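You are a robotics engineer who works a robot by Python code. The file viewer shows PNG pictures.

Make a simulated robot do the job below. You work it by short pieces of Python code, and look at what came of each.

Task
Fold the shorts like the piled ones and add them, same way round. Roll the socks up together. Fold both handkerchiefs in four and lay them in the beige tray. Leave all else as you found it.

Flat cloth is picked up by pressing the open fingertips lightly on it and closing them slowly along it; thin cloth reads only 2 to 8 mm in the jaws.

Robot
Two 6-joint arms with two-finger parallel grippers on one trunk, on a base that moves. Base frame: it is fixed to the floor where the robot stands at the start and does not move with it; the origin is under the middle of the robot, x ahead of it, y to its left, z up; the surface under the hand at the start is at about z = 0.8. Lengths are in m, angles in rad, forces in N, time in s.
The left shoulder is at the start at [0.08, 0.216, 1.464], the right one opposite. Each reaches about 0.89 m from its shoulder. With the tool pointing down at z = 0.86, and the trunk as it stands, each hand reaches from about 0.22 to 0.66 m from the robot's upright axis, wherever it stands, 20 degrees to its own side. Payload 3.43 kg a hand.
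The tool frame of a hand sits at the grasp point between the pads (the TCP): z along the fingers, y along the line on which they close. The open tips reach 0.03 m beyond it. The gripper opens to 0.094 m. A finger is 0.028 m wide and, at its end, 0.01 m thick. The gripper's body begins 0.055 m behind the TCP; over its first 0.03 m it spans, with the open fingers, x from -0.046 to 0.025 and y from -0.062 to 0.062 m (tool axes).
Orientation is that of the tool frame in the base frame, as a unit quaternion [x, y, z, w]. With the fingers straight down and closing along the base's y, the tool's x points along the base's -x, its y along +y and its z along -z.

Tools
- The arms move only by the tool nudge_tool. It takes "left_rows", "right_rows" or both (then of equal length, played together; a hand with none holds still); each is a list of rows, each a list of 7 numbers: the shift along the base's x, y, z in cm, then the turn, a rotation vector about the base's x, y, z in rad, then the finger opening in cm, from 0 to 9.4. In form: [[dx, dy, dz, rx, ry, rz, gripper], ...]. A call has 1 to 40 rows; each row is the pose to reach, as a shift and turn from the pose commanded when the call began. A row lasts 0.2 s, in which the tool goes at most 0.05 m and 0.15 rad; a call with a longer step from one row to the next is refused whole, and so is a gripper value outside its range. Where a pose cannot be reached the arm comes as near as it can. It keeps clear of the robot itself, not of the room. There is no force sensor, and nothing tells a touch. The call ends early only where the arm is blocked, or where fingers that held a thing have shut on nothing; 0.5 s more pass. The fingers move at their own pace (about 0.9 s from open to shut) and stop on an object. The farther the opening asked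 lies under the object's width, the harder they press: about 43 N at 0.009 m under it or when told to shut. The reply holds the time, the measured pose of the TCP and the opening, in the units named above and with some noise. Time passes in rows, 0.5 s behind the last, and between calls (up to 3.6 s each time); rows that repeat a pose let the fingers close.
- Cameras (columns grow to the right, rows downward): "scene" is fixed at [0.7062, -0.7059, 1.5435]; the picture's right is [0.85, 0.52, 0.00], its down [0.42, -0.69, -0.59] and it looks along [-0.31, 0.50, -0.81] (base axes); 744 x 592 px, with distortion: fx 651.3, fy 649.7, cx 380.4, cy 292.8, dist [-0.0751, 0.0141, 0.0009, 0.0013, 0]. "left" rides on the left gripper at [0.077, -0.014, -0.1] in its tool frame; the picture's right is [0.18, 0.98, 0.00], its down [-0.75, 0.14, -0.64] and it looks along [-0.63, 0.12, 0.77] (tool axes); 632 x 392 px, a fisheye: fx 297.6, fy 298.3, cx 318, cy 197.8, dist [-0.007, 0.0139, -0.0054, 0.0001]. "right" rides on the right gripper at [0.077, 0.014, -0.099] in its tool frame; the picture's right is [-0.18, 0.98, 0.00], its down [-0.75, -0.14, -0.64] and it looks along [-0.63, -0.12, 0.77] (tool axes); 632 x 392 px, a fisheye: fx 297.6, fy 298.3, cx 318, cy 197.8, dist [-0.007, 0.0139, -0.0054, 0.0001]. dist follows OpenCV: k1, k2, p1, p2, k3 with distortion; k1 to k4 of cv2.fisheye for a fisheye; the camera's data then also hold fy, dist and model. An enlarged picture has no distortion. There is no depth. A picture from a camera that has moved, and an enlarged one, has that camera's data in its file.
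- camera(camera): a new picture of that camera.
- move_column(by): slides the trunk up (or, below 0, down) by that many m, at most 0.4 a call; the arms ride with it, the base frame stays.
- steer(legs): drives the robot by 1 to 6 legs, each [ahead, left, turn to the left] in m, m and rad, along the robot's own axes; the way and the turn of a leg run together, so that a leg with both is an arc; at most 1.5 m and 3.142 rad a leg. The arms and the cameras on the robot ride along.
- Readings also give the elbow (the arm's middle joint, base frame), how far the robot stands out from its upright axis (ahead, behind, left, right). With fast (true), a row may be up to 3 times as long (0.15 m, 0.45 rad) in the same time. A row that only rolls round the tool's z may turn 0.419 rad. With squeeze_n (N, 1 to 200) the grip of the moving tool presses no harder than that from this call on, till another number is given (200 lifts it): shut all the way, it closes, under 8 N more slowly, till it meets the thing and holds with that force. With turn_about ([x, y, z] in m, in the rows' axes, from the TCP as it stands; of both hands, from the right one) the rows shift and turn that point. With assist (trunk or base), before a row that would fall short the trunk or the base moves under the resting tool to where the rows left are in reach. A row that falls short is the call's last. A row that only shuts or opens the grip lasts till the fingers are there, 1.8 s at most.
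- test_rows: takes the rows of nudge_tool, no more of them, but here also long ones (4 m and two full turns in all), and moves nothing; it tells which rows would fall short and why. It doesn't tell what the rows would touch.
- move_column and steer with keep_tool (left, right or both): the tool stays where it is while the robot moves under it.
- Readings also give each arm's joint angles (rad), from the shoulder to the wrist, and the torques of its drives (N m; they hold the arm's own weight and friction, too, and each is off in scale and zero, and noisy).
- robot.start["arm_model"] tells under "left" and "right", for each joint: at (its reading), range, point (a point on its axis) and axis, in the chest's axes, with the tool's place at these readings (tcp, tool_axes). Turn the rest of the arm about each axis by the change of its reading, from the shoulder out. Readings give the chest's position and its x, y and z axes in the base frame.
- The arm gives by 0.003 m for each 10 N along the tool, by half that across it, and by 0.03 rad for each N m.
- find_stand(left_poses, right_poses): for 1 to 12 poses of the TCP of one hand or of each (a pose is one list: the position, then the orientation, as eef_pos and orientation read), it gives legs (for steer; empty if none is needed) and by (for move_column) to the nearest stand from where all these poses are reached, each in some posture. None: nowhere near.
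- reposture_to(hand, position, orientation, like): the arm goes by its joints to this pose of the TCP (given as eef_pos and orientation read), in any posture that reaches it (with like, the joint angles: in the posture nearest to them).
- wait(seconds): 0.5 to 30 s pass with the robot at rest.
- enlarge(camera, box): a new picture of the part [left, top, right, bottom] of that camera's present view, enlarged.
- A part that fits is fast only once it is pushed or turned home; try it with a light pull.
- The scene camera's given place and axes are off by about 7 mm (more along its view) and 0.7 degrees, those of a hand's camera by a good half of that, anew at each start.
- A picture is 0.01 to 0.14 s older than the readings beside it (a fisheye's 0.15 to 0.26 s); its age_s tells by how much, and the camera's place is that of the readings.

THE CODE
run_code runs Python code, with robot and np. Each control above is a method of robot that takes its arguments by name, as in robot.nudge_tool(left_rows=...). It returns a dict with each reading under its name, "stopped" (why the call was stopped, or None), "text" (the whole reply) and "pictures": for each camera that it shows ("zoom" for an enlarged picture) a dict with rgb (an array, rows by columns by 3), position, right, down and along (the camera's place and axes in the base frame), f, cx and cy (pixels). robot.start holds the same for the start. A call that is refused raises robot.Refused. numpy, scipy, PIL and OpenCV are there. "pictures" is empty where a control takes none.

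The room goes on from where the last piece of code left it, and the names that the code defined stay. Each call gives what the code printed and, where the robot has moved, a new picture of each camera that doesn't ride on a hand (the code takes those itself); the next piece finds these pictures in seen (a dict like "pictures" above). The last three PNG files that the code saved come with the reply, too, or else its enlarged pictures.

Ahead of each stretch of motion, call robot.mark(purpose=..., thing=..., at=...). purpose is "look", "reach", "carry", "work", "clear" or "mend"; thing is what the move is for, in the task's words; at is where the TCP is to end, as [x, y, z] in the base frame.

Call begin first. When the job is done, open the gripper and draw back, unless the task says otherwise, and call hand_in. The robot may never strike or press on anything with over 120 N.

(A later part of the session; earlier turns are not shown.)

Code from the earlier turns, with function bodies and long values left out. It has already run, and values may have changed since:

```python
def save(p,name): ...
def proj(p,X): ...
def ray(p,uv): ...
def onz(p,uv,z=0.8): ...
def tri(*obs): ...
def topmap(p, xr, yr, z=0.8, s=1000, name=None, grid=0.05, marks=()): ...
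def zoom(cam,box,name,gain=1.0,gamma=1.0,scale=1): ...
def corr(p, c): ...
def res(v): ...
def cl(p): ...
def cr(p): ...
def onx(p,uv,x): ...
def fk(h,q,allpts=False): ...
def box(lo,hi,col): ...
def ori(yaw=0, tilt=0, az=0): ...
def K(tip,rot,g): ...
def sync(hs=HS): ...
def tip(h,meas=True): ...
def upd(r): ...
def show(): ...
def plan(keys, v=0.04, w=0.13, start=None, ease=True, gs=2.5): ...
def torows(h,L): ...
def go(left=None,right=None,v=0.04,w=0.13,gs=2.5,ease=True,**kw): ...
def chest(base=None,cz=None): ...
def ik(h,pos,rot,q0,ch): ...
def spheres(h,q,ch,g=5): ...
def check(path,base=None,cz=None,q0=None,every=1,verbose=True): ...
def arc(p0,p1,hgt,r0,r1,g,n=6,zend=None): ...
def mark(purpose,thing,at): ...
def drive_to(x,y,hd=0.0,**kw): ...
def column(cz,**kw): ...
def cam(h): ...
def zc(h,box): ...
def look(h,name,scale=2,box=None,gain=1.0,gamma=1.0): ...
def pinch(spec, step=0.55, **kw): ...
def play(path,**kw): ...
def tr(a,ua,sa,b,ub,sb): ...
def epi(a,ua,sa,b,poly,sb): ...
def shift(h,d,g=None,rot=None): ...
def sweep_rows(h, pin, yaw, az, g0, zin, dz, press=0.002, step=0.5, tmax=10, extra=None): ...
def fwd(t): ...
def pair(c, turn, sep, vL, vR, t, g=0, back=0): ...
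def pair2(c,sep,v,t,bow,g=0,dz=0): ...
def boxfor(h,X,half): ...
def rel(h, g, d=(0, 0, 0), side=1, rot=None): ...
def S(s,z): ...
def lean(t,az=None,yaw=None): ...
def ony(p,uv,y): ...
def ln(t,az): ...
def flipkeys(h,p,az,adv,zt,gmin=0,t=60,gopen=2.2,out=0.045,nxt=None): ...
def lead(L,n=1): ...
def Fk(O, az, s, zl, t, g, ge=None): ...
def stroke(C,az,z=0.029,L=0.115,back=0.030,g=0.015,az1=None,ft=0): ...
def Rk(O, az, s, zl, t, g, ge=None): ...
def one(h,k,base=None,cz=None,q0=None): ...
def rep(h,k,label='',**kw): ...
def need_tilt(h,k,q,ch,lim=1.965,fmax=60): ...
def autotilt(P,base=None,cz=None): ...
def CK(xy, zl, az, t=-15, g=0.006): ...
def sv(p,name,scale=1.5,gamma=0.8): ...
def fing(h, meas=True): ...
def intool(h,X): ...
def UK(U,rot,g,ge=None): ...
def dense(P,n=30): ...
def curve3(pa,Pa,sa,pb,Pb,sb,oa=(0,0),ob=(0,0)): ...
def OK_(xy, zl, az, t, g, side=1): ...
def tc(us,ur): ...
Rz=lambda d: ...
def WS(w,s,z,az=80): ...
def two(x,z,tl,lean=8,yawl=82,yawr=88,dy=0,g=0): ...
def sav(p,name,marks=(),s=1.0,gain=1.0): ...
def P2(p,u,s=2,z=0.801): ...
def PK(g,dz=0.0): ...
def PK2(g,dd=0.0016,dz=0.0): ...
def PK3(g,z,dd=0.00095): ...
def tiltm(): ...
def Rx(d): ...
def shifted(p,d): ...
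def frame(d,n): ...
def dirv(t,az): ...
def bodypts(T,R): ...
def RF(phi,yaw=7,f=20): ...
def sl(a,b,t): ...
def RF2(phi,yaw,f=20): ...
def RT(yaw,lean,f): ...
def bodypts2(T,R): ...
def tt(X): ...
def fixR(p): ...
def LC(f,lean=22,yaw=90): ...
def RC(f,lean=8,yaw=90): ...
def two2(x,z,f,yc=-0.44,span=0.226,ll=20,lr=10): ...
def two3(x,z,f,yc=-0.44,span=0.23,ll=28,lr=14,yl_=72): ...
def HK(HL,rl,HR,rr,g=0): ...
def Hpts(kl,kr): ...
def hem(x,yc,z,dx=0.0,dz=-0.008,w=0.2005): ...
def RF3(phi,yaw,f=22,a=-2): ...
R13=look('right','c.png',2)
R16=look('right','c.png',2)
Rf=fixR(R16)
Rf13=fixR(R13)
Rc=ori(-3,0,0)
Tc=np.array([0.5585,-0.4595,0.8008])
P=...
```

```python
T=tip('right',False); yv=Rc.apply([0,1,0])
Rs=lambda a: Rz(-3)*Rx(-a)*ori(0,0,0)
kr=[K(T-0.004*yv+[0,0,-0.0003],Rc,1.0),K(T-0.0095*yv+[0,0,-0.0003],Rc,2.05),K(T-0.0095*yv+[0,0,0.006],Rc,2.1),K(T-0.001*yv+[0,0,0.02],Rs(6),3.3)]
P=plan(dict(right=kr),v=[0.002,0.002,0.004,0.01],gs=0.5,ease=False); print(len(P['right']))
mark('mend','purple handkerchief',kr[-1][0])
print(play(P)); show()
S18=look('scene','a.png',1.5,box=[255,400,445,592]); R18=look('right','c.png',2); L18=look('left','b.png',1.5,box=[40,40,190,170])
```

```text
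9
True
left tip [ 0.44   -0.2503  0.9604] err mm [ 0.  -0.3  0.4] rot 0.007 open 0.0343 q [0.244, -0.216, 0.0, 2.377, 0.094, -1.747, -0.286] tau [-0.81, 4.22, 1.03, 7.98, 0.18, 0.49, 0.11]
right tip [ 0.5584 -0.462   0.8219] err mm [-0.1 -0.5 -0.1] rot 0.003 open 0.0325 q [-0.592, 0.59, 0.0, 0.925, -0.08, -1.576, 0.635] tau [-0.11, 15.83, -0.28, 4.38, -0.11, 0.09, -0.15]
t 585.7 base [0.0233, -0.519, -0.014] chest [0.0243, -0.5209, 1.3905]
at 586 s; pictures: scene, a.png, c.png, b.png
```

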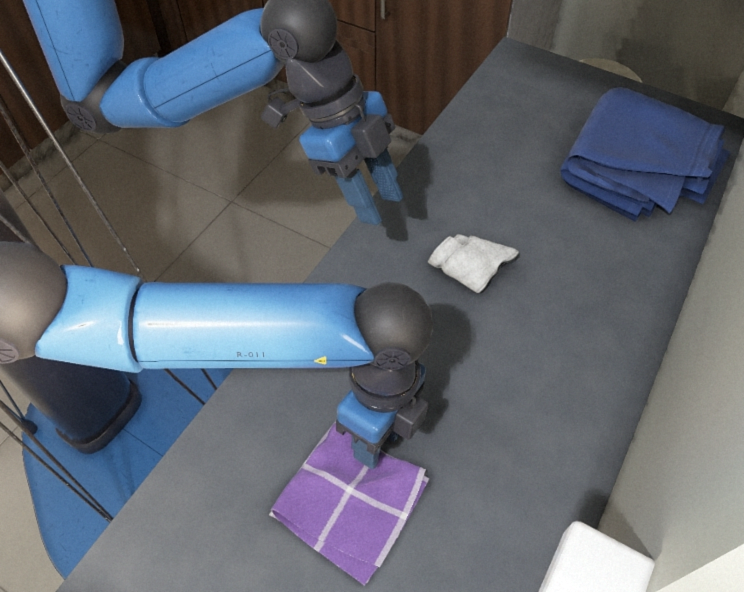

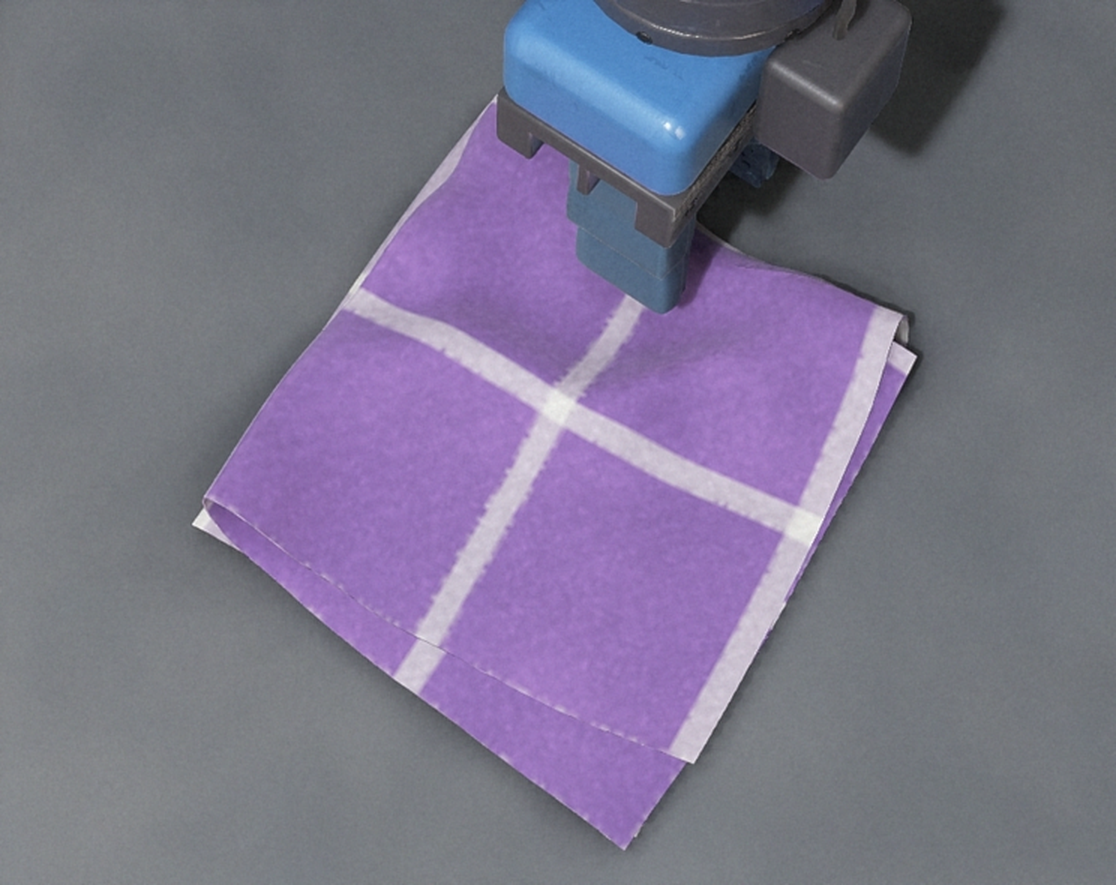

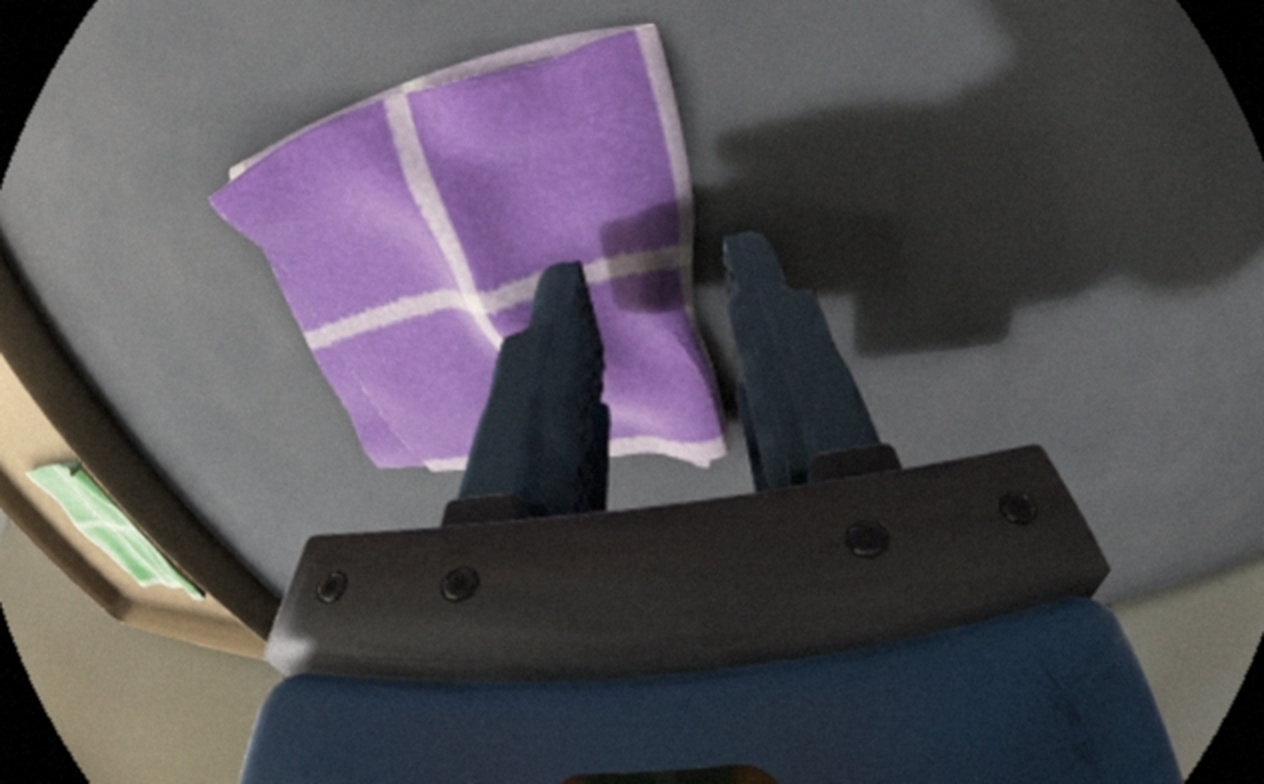

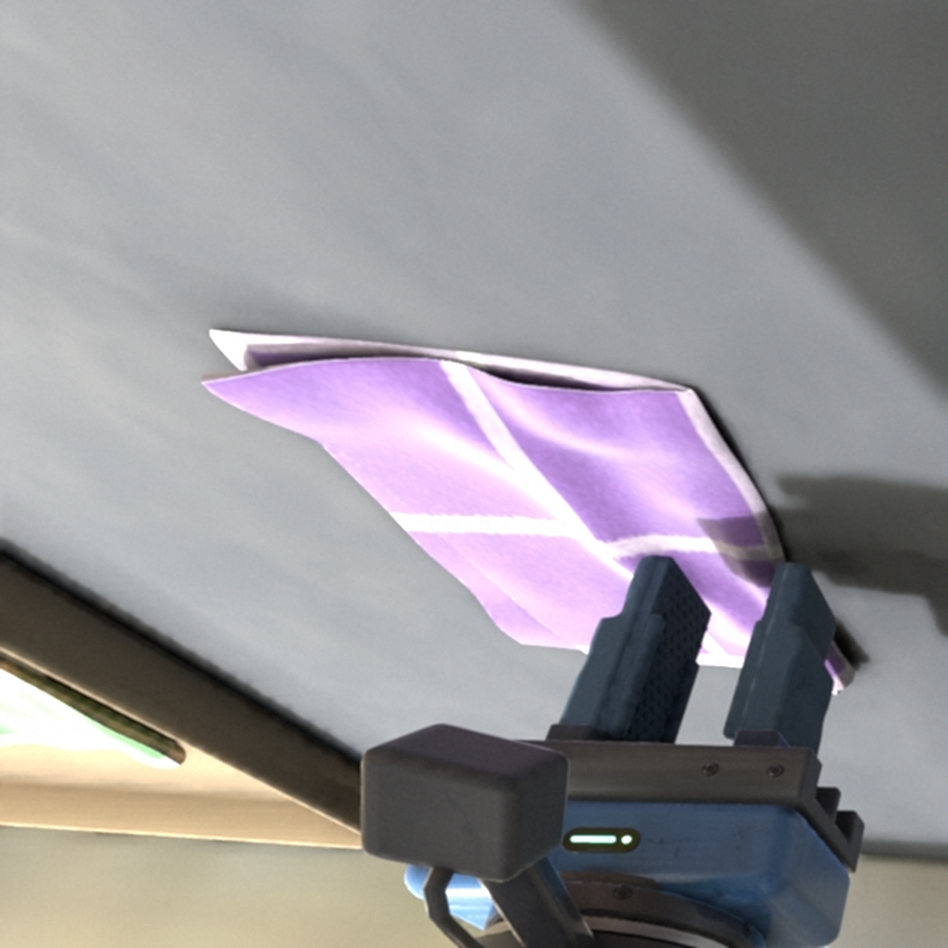

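```python
Rf=fixR(R18)
for u in ((655,25),(692,200),(693,255),(692,310),(724,440)): print(P2(Rf,u,2,0.806),P2(Rf,u,2,0.803))
Ss=shifted(S18,np.array([0.0,-0.0035,0]))
print('outer far',P2(Ss,(905,320),1.5,0.808),'inner far',P2(Ss,(915,355),1.5,0.805),'top corner',P2(Ss,(695,762),1.5,0.805),'2nd corner',P2(Ss,(626,850),1.5,0.804))
print(tr(Rf,(478,312),2,Ss,(557,407),1.5))
```

```text
[ 0.494  -0.4488  0.806 ] [ 0.4942 -0.4491  0.803 ]
[ 0.5398 -0.4496  0.806 ] [ 0.541  -0.4499  0.803 ]
[ 0.5557 -0.4524  0.806 ] [ 0.5572 -0.4528  0.803 ]
[ 0.573 -0.456  0.806] [ 0.5749 -0.4564  0.803 ]
[ 0.6261 -0.4544  0.806 ] [ 0.6291 -0.4548  0.803 ]
outer far [ 0.6207 -0.4519  0.808 ] inner far [ 0.627  -0.4577  0.805 ] top corner [ 0.6291 -0.572   0.805 ] 2nd corner [ 0.6251 -0.597   0.804 ]
(array([ 0.5574, -0.5174,  0.8114]), np.float64(0.0017))
at 586 s; pictures: none, as the robot has not moved
```

```python
Rs=lambda a: Rz(-5)*Rx(-a)*ori(0,0,0)
U=np.array([0.553,-0.480,0.8027])
def IK_(U,a,g,ge=None):
    r=Rs(a); ge=g if ge is None else ge
    return K(U+r.apply([0,1,0])*ge/200,r,g)
path=plan(dict(right=[IK_(U+[0,0,0.007],4.5,3.65),IK_(U,4.5,3.65)]),v=[0.012,0.004],ease=False)['right']
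for g,a,ge in ((3.2,5.2,3.4),(2.75,6,2.95),(2.3,7.2,2.5),(1.85,8.6,2.05),(1.4,10.5,1.6),(0,12,0.8),(0,13,0.4),(0,13.5,0.4)):
    path.append(IK_(U,a,g,ge))
path.append(IK_(U+[0,0,0.001],14,0,0.4))
for k in path: print(np.round(k[0]+0.03*k[1].apply([0,0,1])+k[1].apply([0,1,0])*k[2]/200,4),k[2])
mark('mend','purple handkerchief',path[-1][0])
print(play(dict(right=path))); show()
S19=look('scene','a.png',1.5,box=[255,400,445,592]); R19=look('right','c.png',1.5,box=[220,20,420,200],gain=1.4,gamma=0.8); L19=look('left','b.png',1.5,box=[70,70,190,170])
```

```text
[ 0.5562 -0.444   0.8083] 3.5888140214294815
[ 0.5562 -0.4438  0.8025] 3.65
[ 0.5562 -0.4438  0.7998] 3.65
[ 0.5559 -0.4473  0.7997] 3.2
[ 0.5555 -0.4518  0.7997] 2.75
[ 0.5551 -0.4563  0.7997] 2.3
[ 0.5547 -0.4608  0.7998] 1.85
[ 0.5543 -0.4653  0.8   ] 1.4
[ 0.5533 -0.4761  0.8019] 0.0
[ 0.5532 -0.4781  0.8023] 0.0
[ 0.5532 -0.4781  0.8022] 0.0
[ 0.5532 -0.4781  0.8032] 0.0
True
left tip [ 0.4401 -0.2505  0.9604] err mm [ 0.1 -0.5  0.4] rot 0.007 open 0.0343 q [0.244, -0.216, 0.0, 2.377, 0.094, -1.749, -0.286] tau [-0.9, 4.13, 0.77, 8.35, 0.13, 0.5, 0.12]
right tip [ 0.5532 -0.4788  0.8027] err mm [ 0.1 -0.7 -0.5] rot 0.002 open 0.0018 q [-0.618, 0.654, 0.0, 0.733, -0.185, -1.545, 0.71] tau [0.21, 15.68, -0.21, 4.59, -0.22, -0.25, -0.18]
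t 588.5 base [0.0233, -0.5191, -0.014] chest [0.0244, -0.5212, 1.3905]
at 588 s; pictures: scene, a.png, c.png, b.png
```

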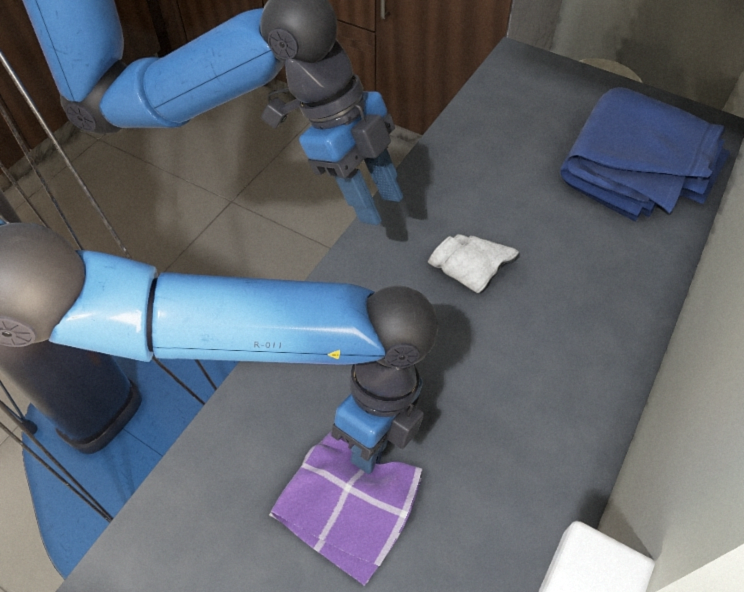

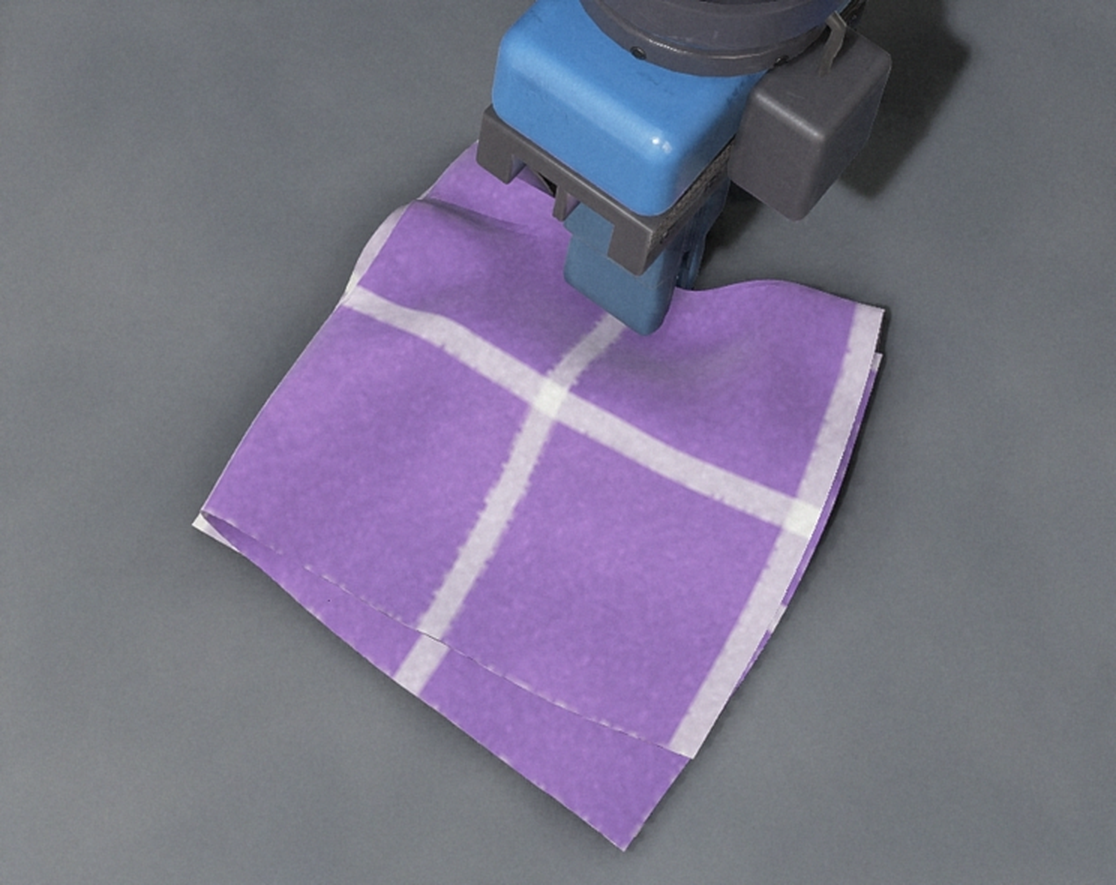

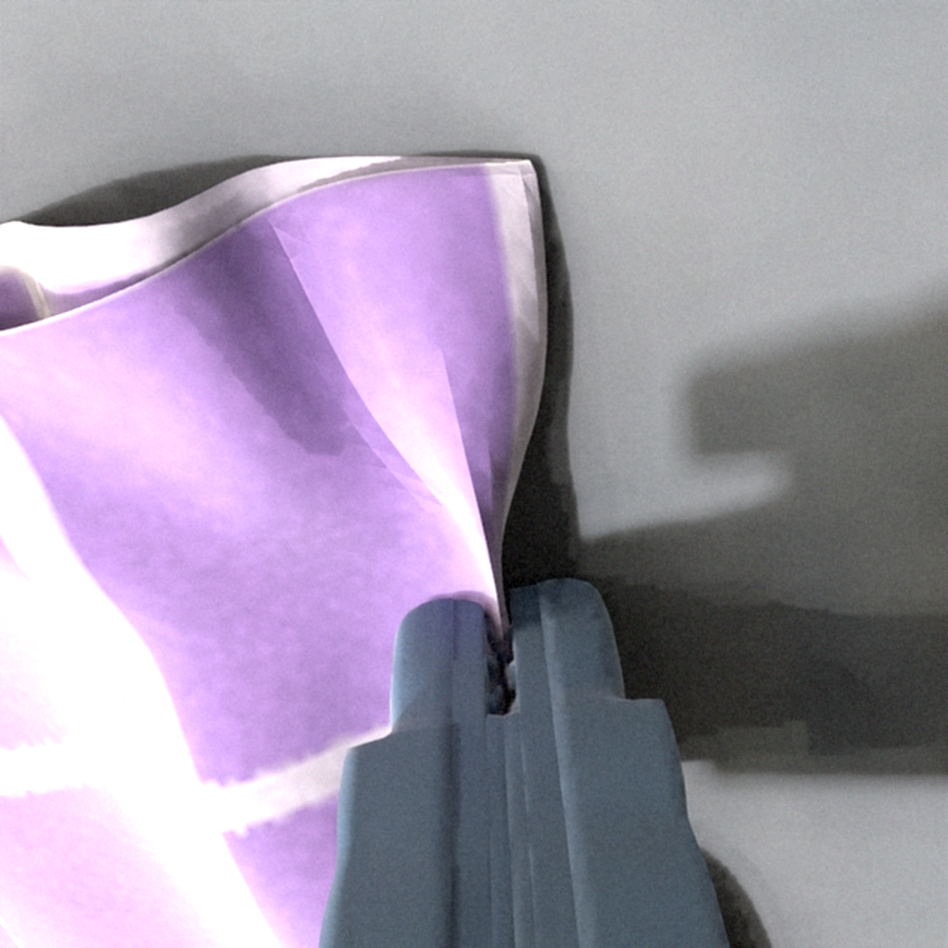

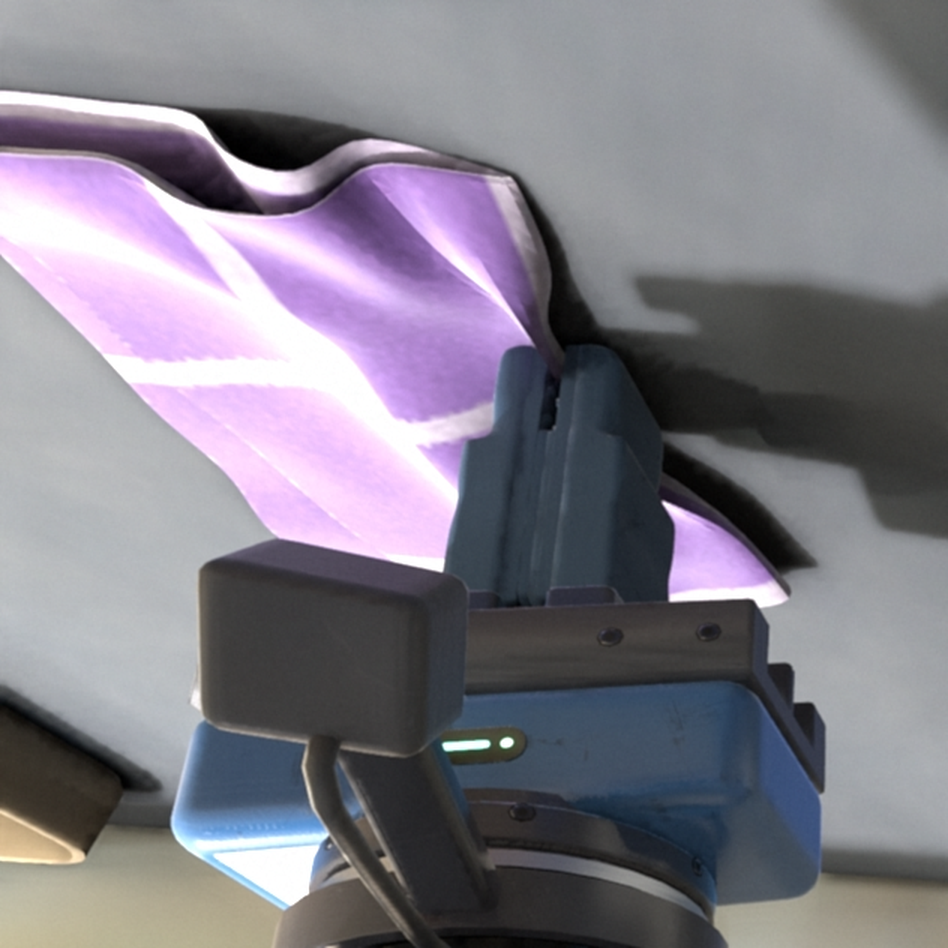

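```python
kr=[K([0.553,-0.482,0.825],Rs(18),0),K([0.552,-0.497,0.868],Rs(22),0)]
P=plan(dict(right=kr),v=0.012,w=0.1); print(len(P['right'])); q=check(P,every=3)
mark('carry','purple handkerchief',kr[-1][0])
print(play(P)); show()
S20=look('scene','a.png',1.5,box=[255,400,445,592]); R20=look('right','c.png',2); L20=look('left','b.png',1.5,box=[30,60,170,190])
```

```text
6
 0 | r [-0.62  0.66  0.74 -0.20 -1.57  0.71] e0.000 wall0.207 sill0.19 tab0.075 | gap 0.115
 3 | r [-0.63  0.65  0.86 -0.27 -1.74  0.69] e0.000 wall0.207 sill0.18 tab0.108 | gap 0.112
 5 | r [-0.63  0.64  0.93 -0.30 -1.82  0.67] e0.000 wall0.207 sill0.18 tab0.125 | gap 0.117
True
left tip [ 0.4399 -0.2504  0.9604] err mm [-0.1 -0.4  0.4] rot 0.007 open 0.0343 q [0.244, -0.216, 0.0, 2.377, 0.094, -1.747, -0.286] tau [-1.0, 4.02, 1.07, 8.29, 0.13, 0.48, 0.12]
right tip [ 0.5516 -0.4979  0.8675] err mm [-0.4 -0.9 -0.5] rot 0.006 open 0.0018 q [-0.635, 0.634, 0.0, 0.946, -0.298, -1.82, 0.668] tau [-0.29, 16.23, -0.16, 4.71, -0.51, -0.4, -0.18]
t 590.1 base [0.0232, -0.5191, -0.014] chest [0.0242, -0.5211, 1.3905]
at 590 s; pictures: scene, a.png, c.png, b.png
```

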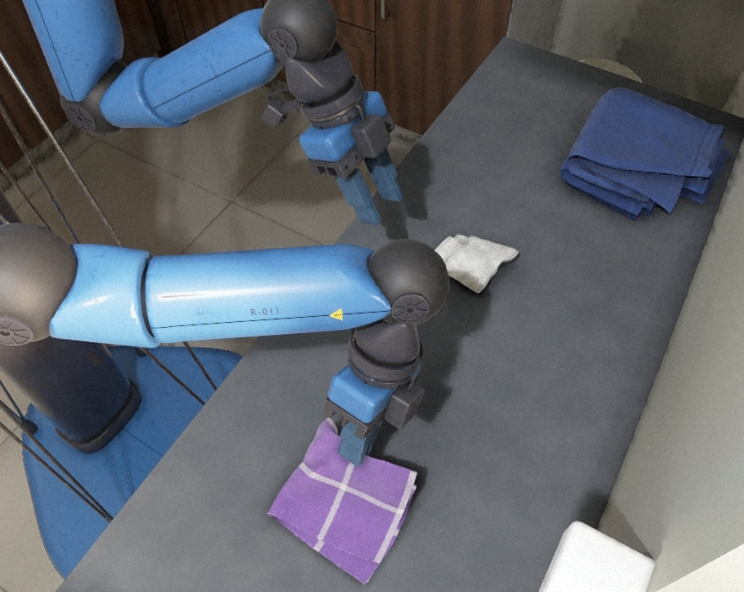

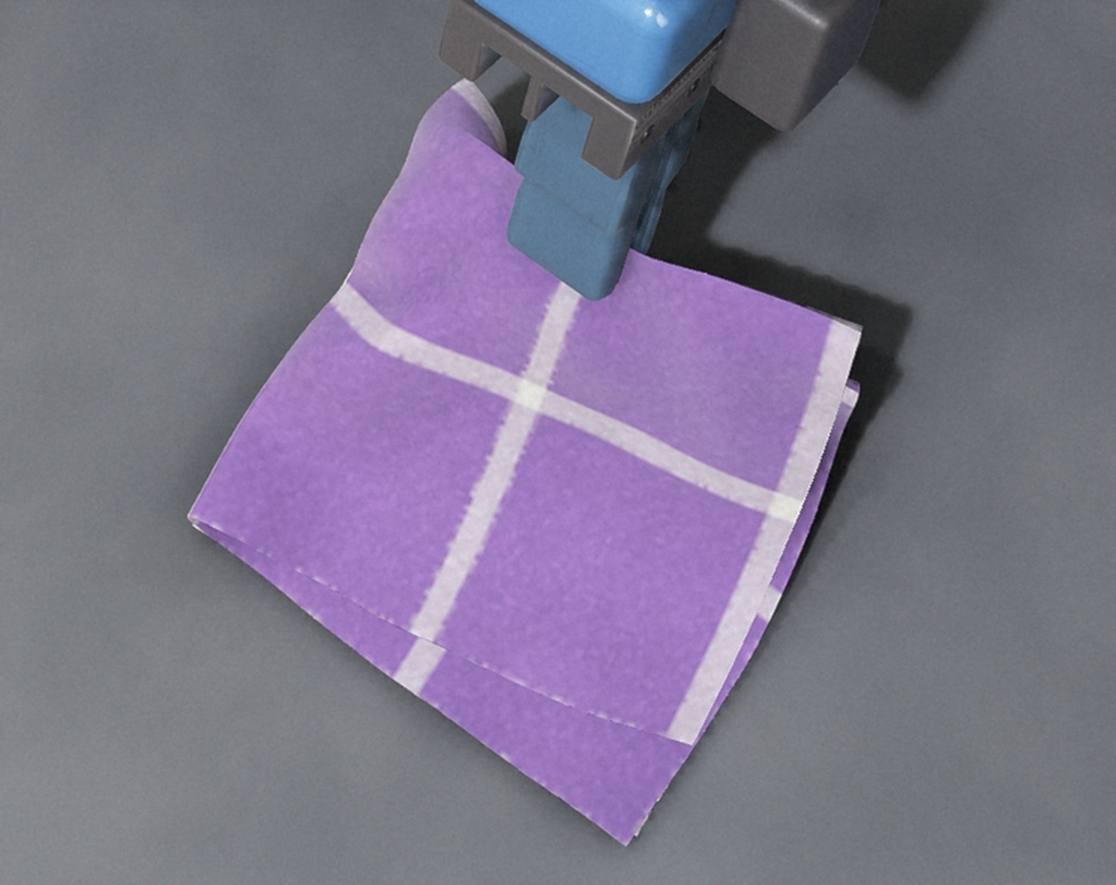

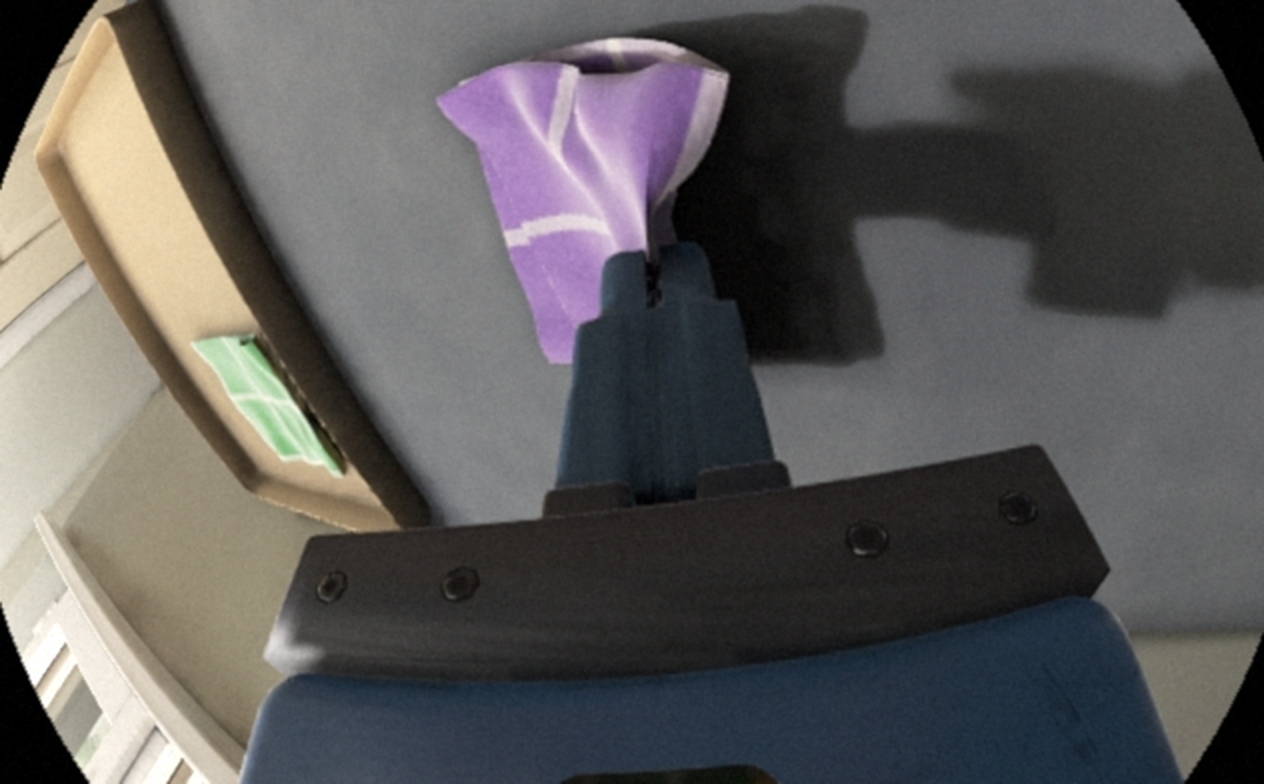

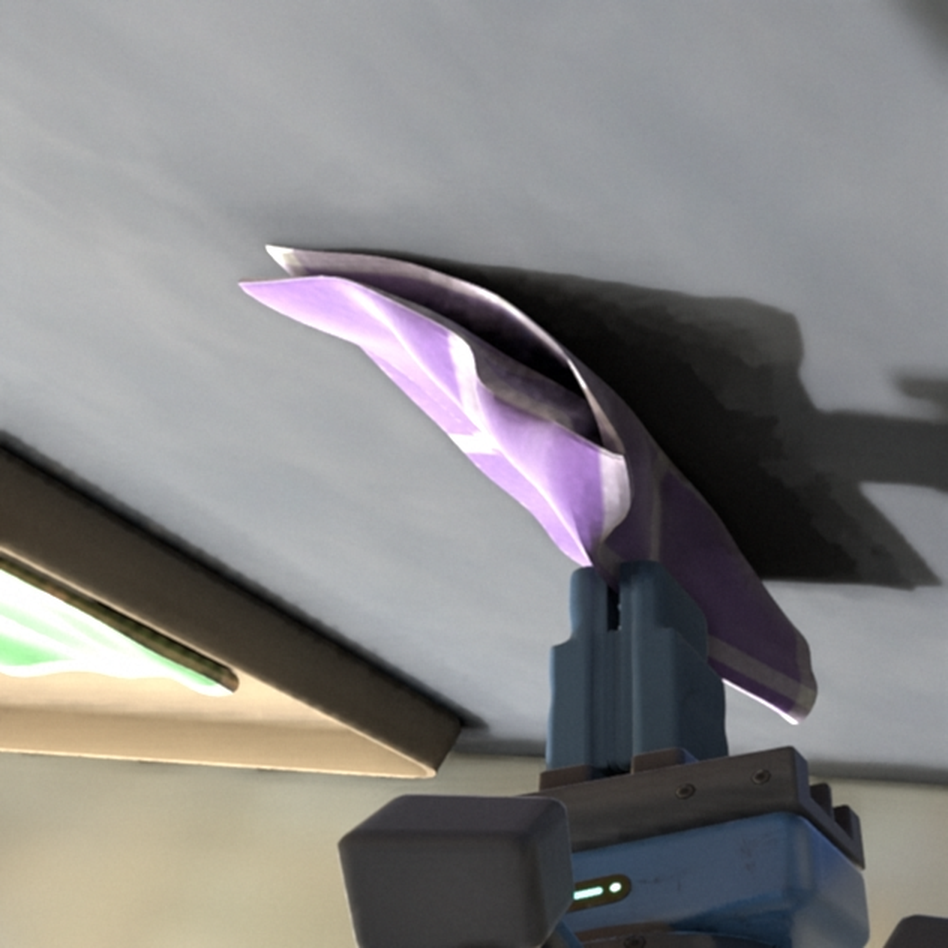

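```python
kr=[K([0.549,-0.53,0.915],RT(-4,14,4),0),K([0.543,-0.575,0.962],RT(-2,4,12),0)]
P=plan(dict(right=kr),v=0.014,w=0.1); print(len(P['right'])); q=check(P,every=3)
mark('carry','purple handkerchief',kr[-1][0])
print(play(P)); show()
S21=look('scene','a.png',1.5,box=[235,430,415,592]); R21=look('right','c.png',2); L21=look('left','b.png',1.5,box=[10,80,130,220])
```

```text
11
 0 | r [-0.62  0.61  1.00 -0.30 -1.84  0.65] e0.000 wall0.209 sill0.17 tab0.132 | gap 0.122
 3 | r [-0.58  0.50  1.31 -0.27 -1.92  0.55] e0.000 wall0.217 sill0.16 tab0.168 | gap 0.140
 6 | r [-0.52  0.40  1.56 -0.24 -1.96  0.47] e0.000 wall0.228 sill0.17 tab0.201 | gap 0.169
 9 | r [-0.45  0.32  1.78 -0.18 -1.96  0.39] e0.000 wall0.242 sill0.18 tab0.230 | gap 0.206
10 | r [-0.44  0.30  1.82 -0.17 -1.96  0.38] e0.000 wall0.244 sill0.19 tab0.231 | gap 0.213
True
left tip [ 0.4399 -0.2505  0.9604] err mm [-0.1 -0.5  0.4] rot 0.007 open 0.0343 q [0.244, -0.216, 0.0, 2.377, 0.094, -1.747, -0.286] tau [-1.14, 4.09, 1.38, 8.35, 0.13, 0.5, 0.11]
right tip [ 0.543  -0.5765  0.9617] err mm [ 0.  -1.5 -0.3] rot 0.002 open 0.0018 q [-0.44, 0.302, 0.0, 1.824, -0.164, -1.963, 0.377] tau [-0.35, 12.1, 0.03, 4.23, -0.29, 0.27, -0.12]
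t 592.7 base [0.0232, -0.5191, -0.014] chest [0.0242, -0.5212, 1.3905]
at 594 s; pictures: scene, a.png, c.png, b.png
```

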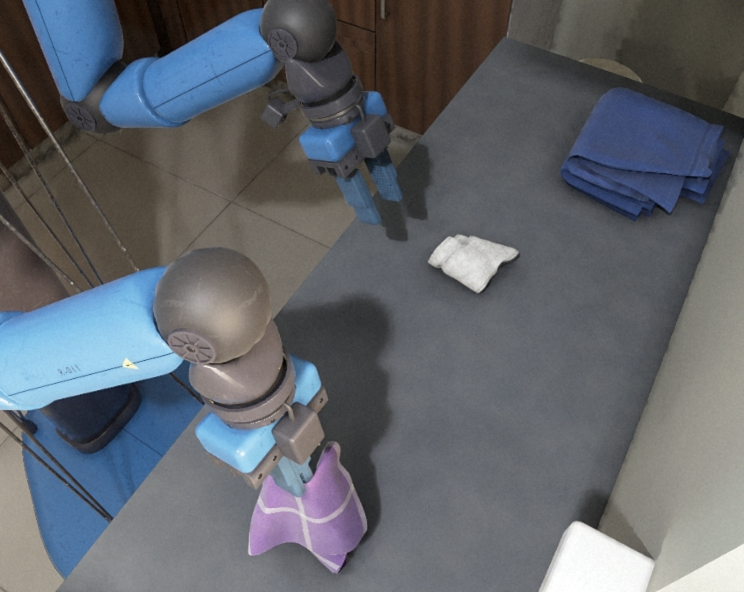

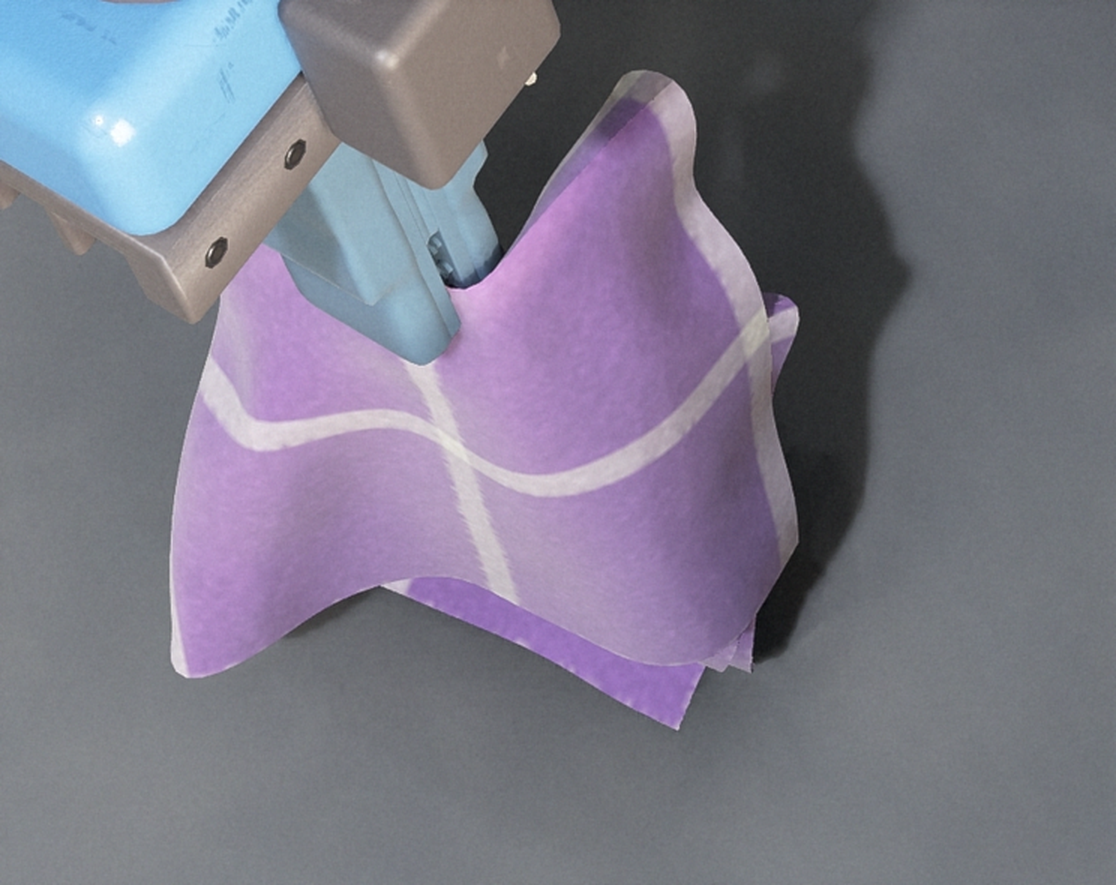

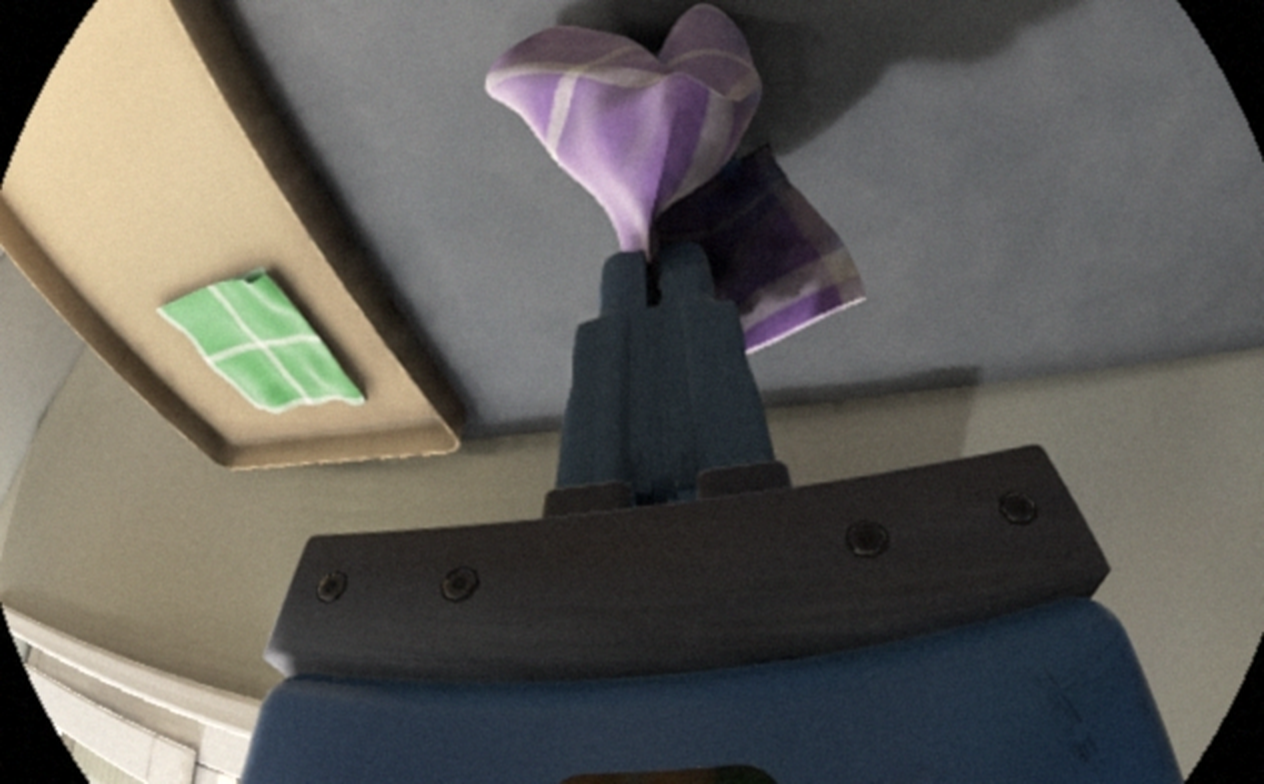

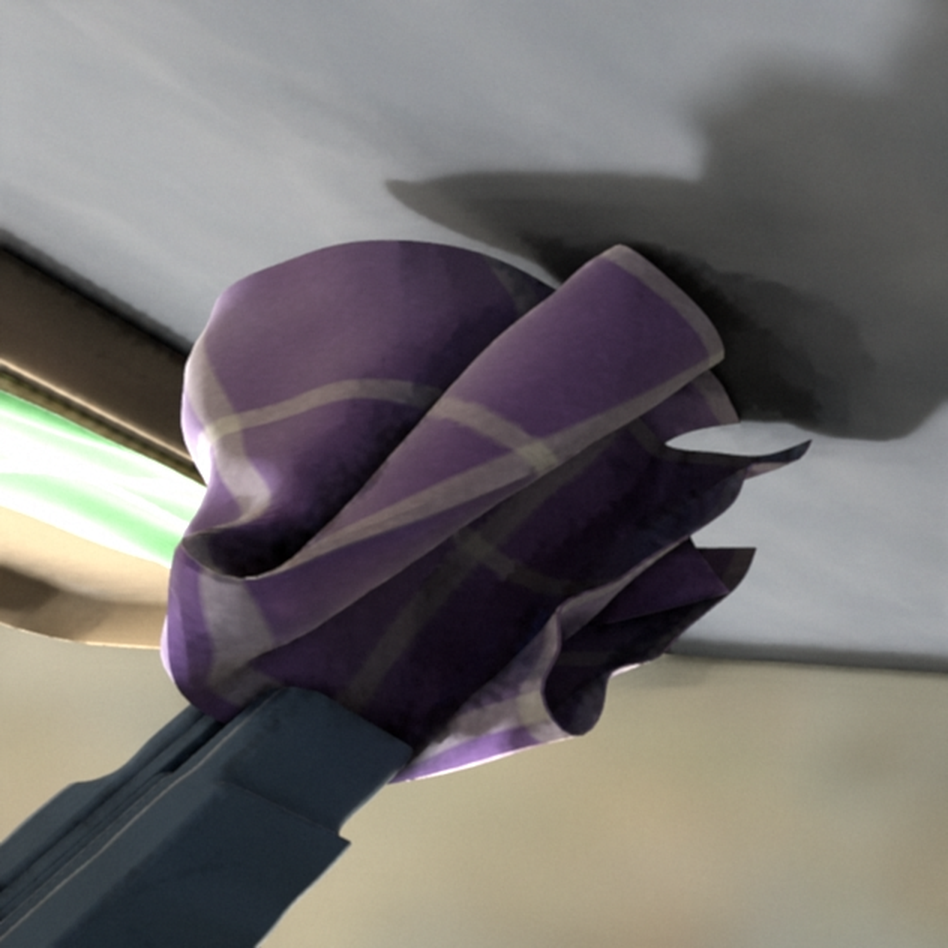

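```python
Ss=shifted(S21,np.array([0.0,-0.0035,0]))
print('A',P2(Ss,(680,728),1.5,0.802),'edge',P2(Ss,(385,587),1.5,0.802))
print('inner fold far',tr(Ss,(795,305),1.5,L21,(755,550),1.5),'outer far',tr(Ss,(670,80),1.5,L21,(585,730),1.5))
kr=[K([0.549,-0.532,0.915],RT(-4,14,4),0),K([0.552,-0.499,0.868],Rs(22),0),K([0.553,-0.486,0.842],Rs(24),0)]
P=plan(dict(right=kr),v=0.013,w=0.1); print(len(P['right'])); q=check(P,every=4)
mark('mend','purple handkerchief',kr[-1][0])
print(play(P)); show()
S22=look('scene','a.png',1.5,box=[255,400,445,592]); R22=look('right','c.png',2); L22=look('left','b.png',1.5,box=[30,50,180,190])
```

```text
A [ 0.5973 -0.588   0.802 ] edge [ 0.5296 -0.5964  0.802 ]
inner fold far (array([ 0.5818, -0.5244,  0.8731]), np.float64(0.0041)) outer far (array([ 0.5575, -0.5213,  0.9527]), np.float64(0.0013))
14
 0 | r [-0.45  0.32  1.79 -0.18 -1.96  0.39] e0.000 wall0.242 sill0.18 tab0.230 | gap 0.206
 4 | r [-0.54  0.43  1.50 -0.25 -1.95  0.49] e0.000 wall0.225 sill0.17 tab0.192 | gap 0.162
 8 | r [-0.60  0.55  1.17 -0.29 -1.89  0.60] e0.000 wall0.213 sill0.17 tab0.149 | gap 0.130
12 | r [-0.65  0.70  0.75 -0.31 -1.72  0.72] e0.000 wall0.206 sill0.19 tab0.103 | gap 0.104
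13 | r [-0.66  0.73  0.68 -0.31 -1.69  0.74] e0.000 wall0.206 sill0.19 tab0.096 | gap 0.101
True
left tip [ 0.4398 -0.2506  0.9605] err mm [-0.2 -0.6  0.5] rot 0.007 open 0.0343 q [0.244, -0.216, 0.0, 2.377, 0.094, -1.747, -0.286] tau [-1.08, 4.36, 1.54, 8.16, 0.13, 0.54, 0.13]
right tip [ 0.553  -0.4868  0.8418] err mm [-0.  -0.8 -0.2] rot 0.006 open 0.0018 q [-0.656, 0.724, 0.0, 0.689, -0.305, -1.693, 0.737] tau [0.16, 17.25, -0.06, 4.12, -0.41, -0.3, -0.13]
t 597.7 base [0.0233, -0.5191, -0.014] chest [0.024, -0.5214, 1.3905]
at 598 s; pictures: scene, a.png, c.png, b.png
```

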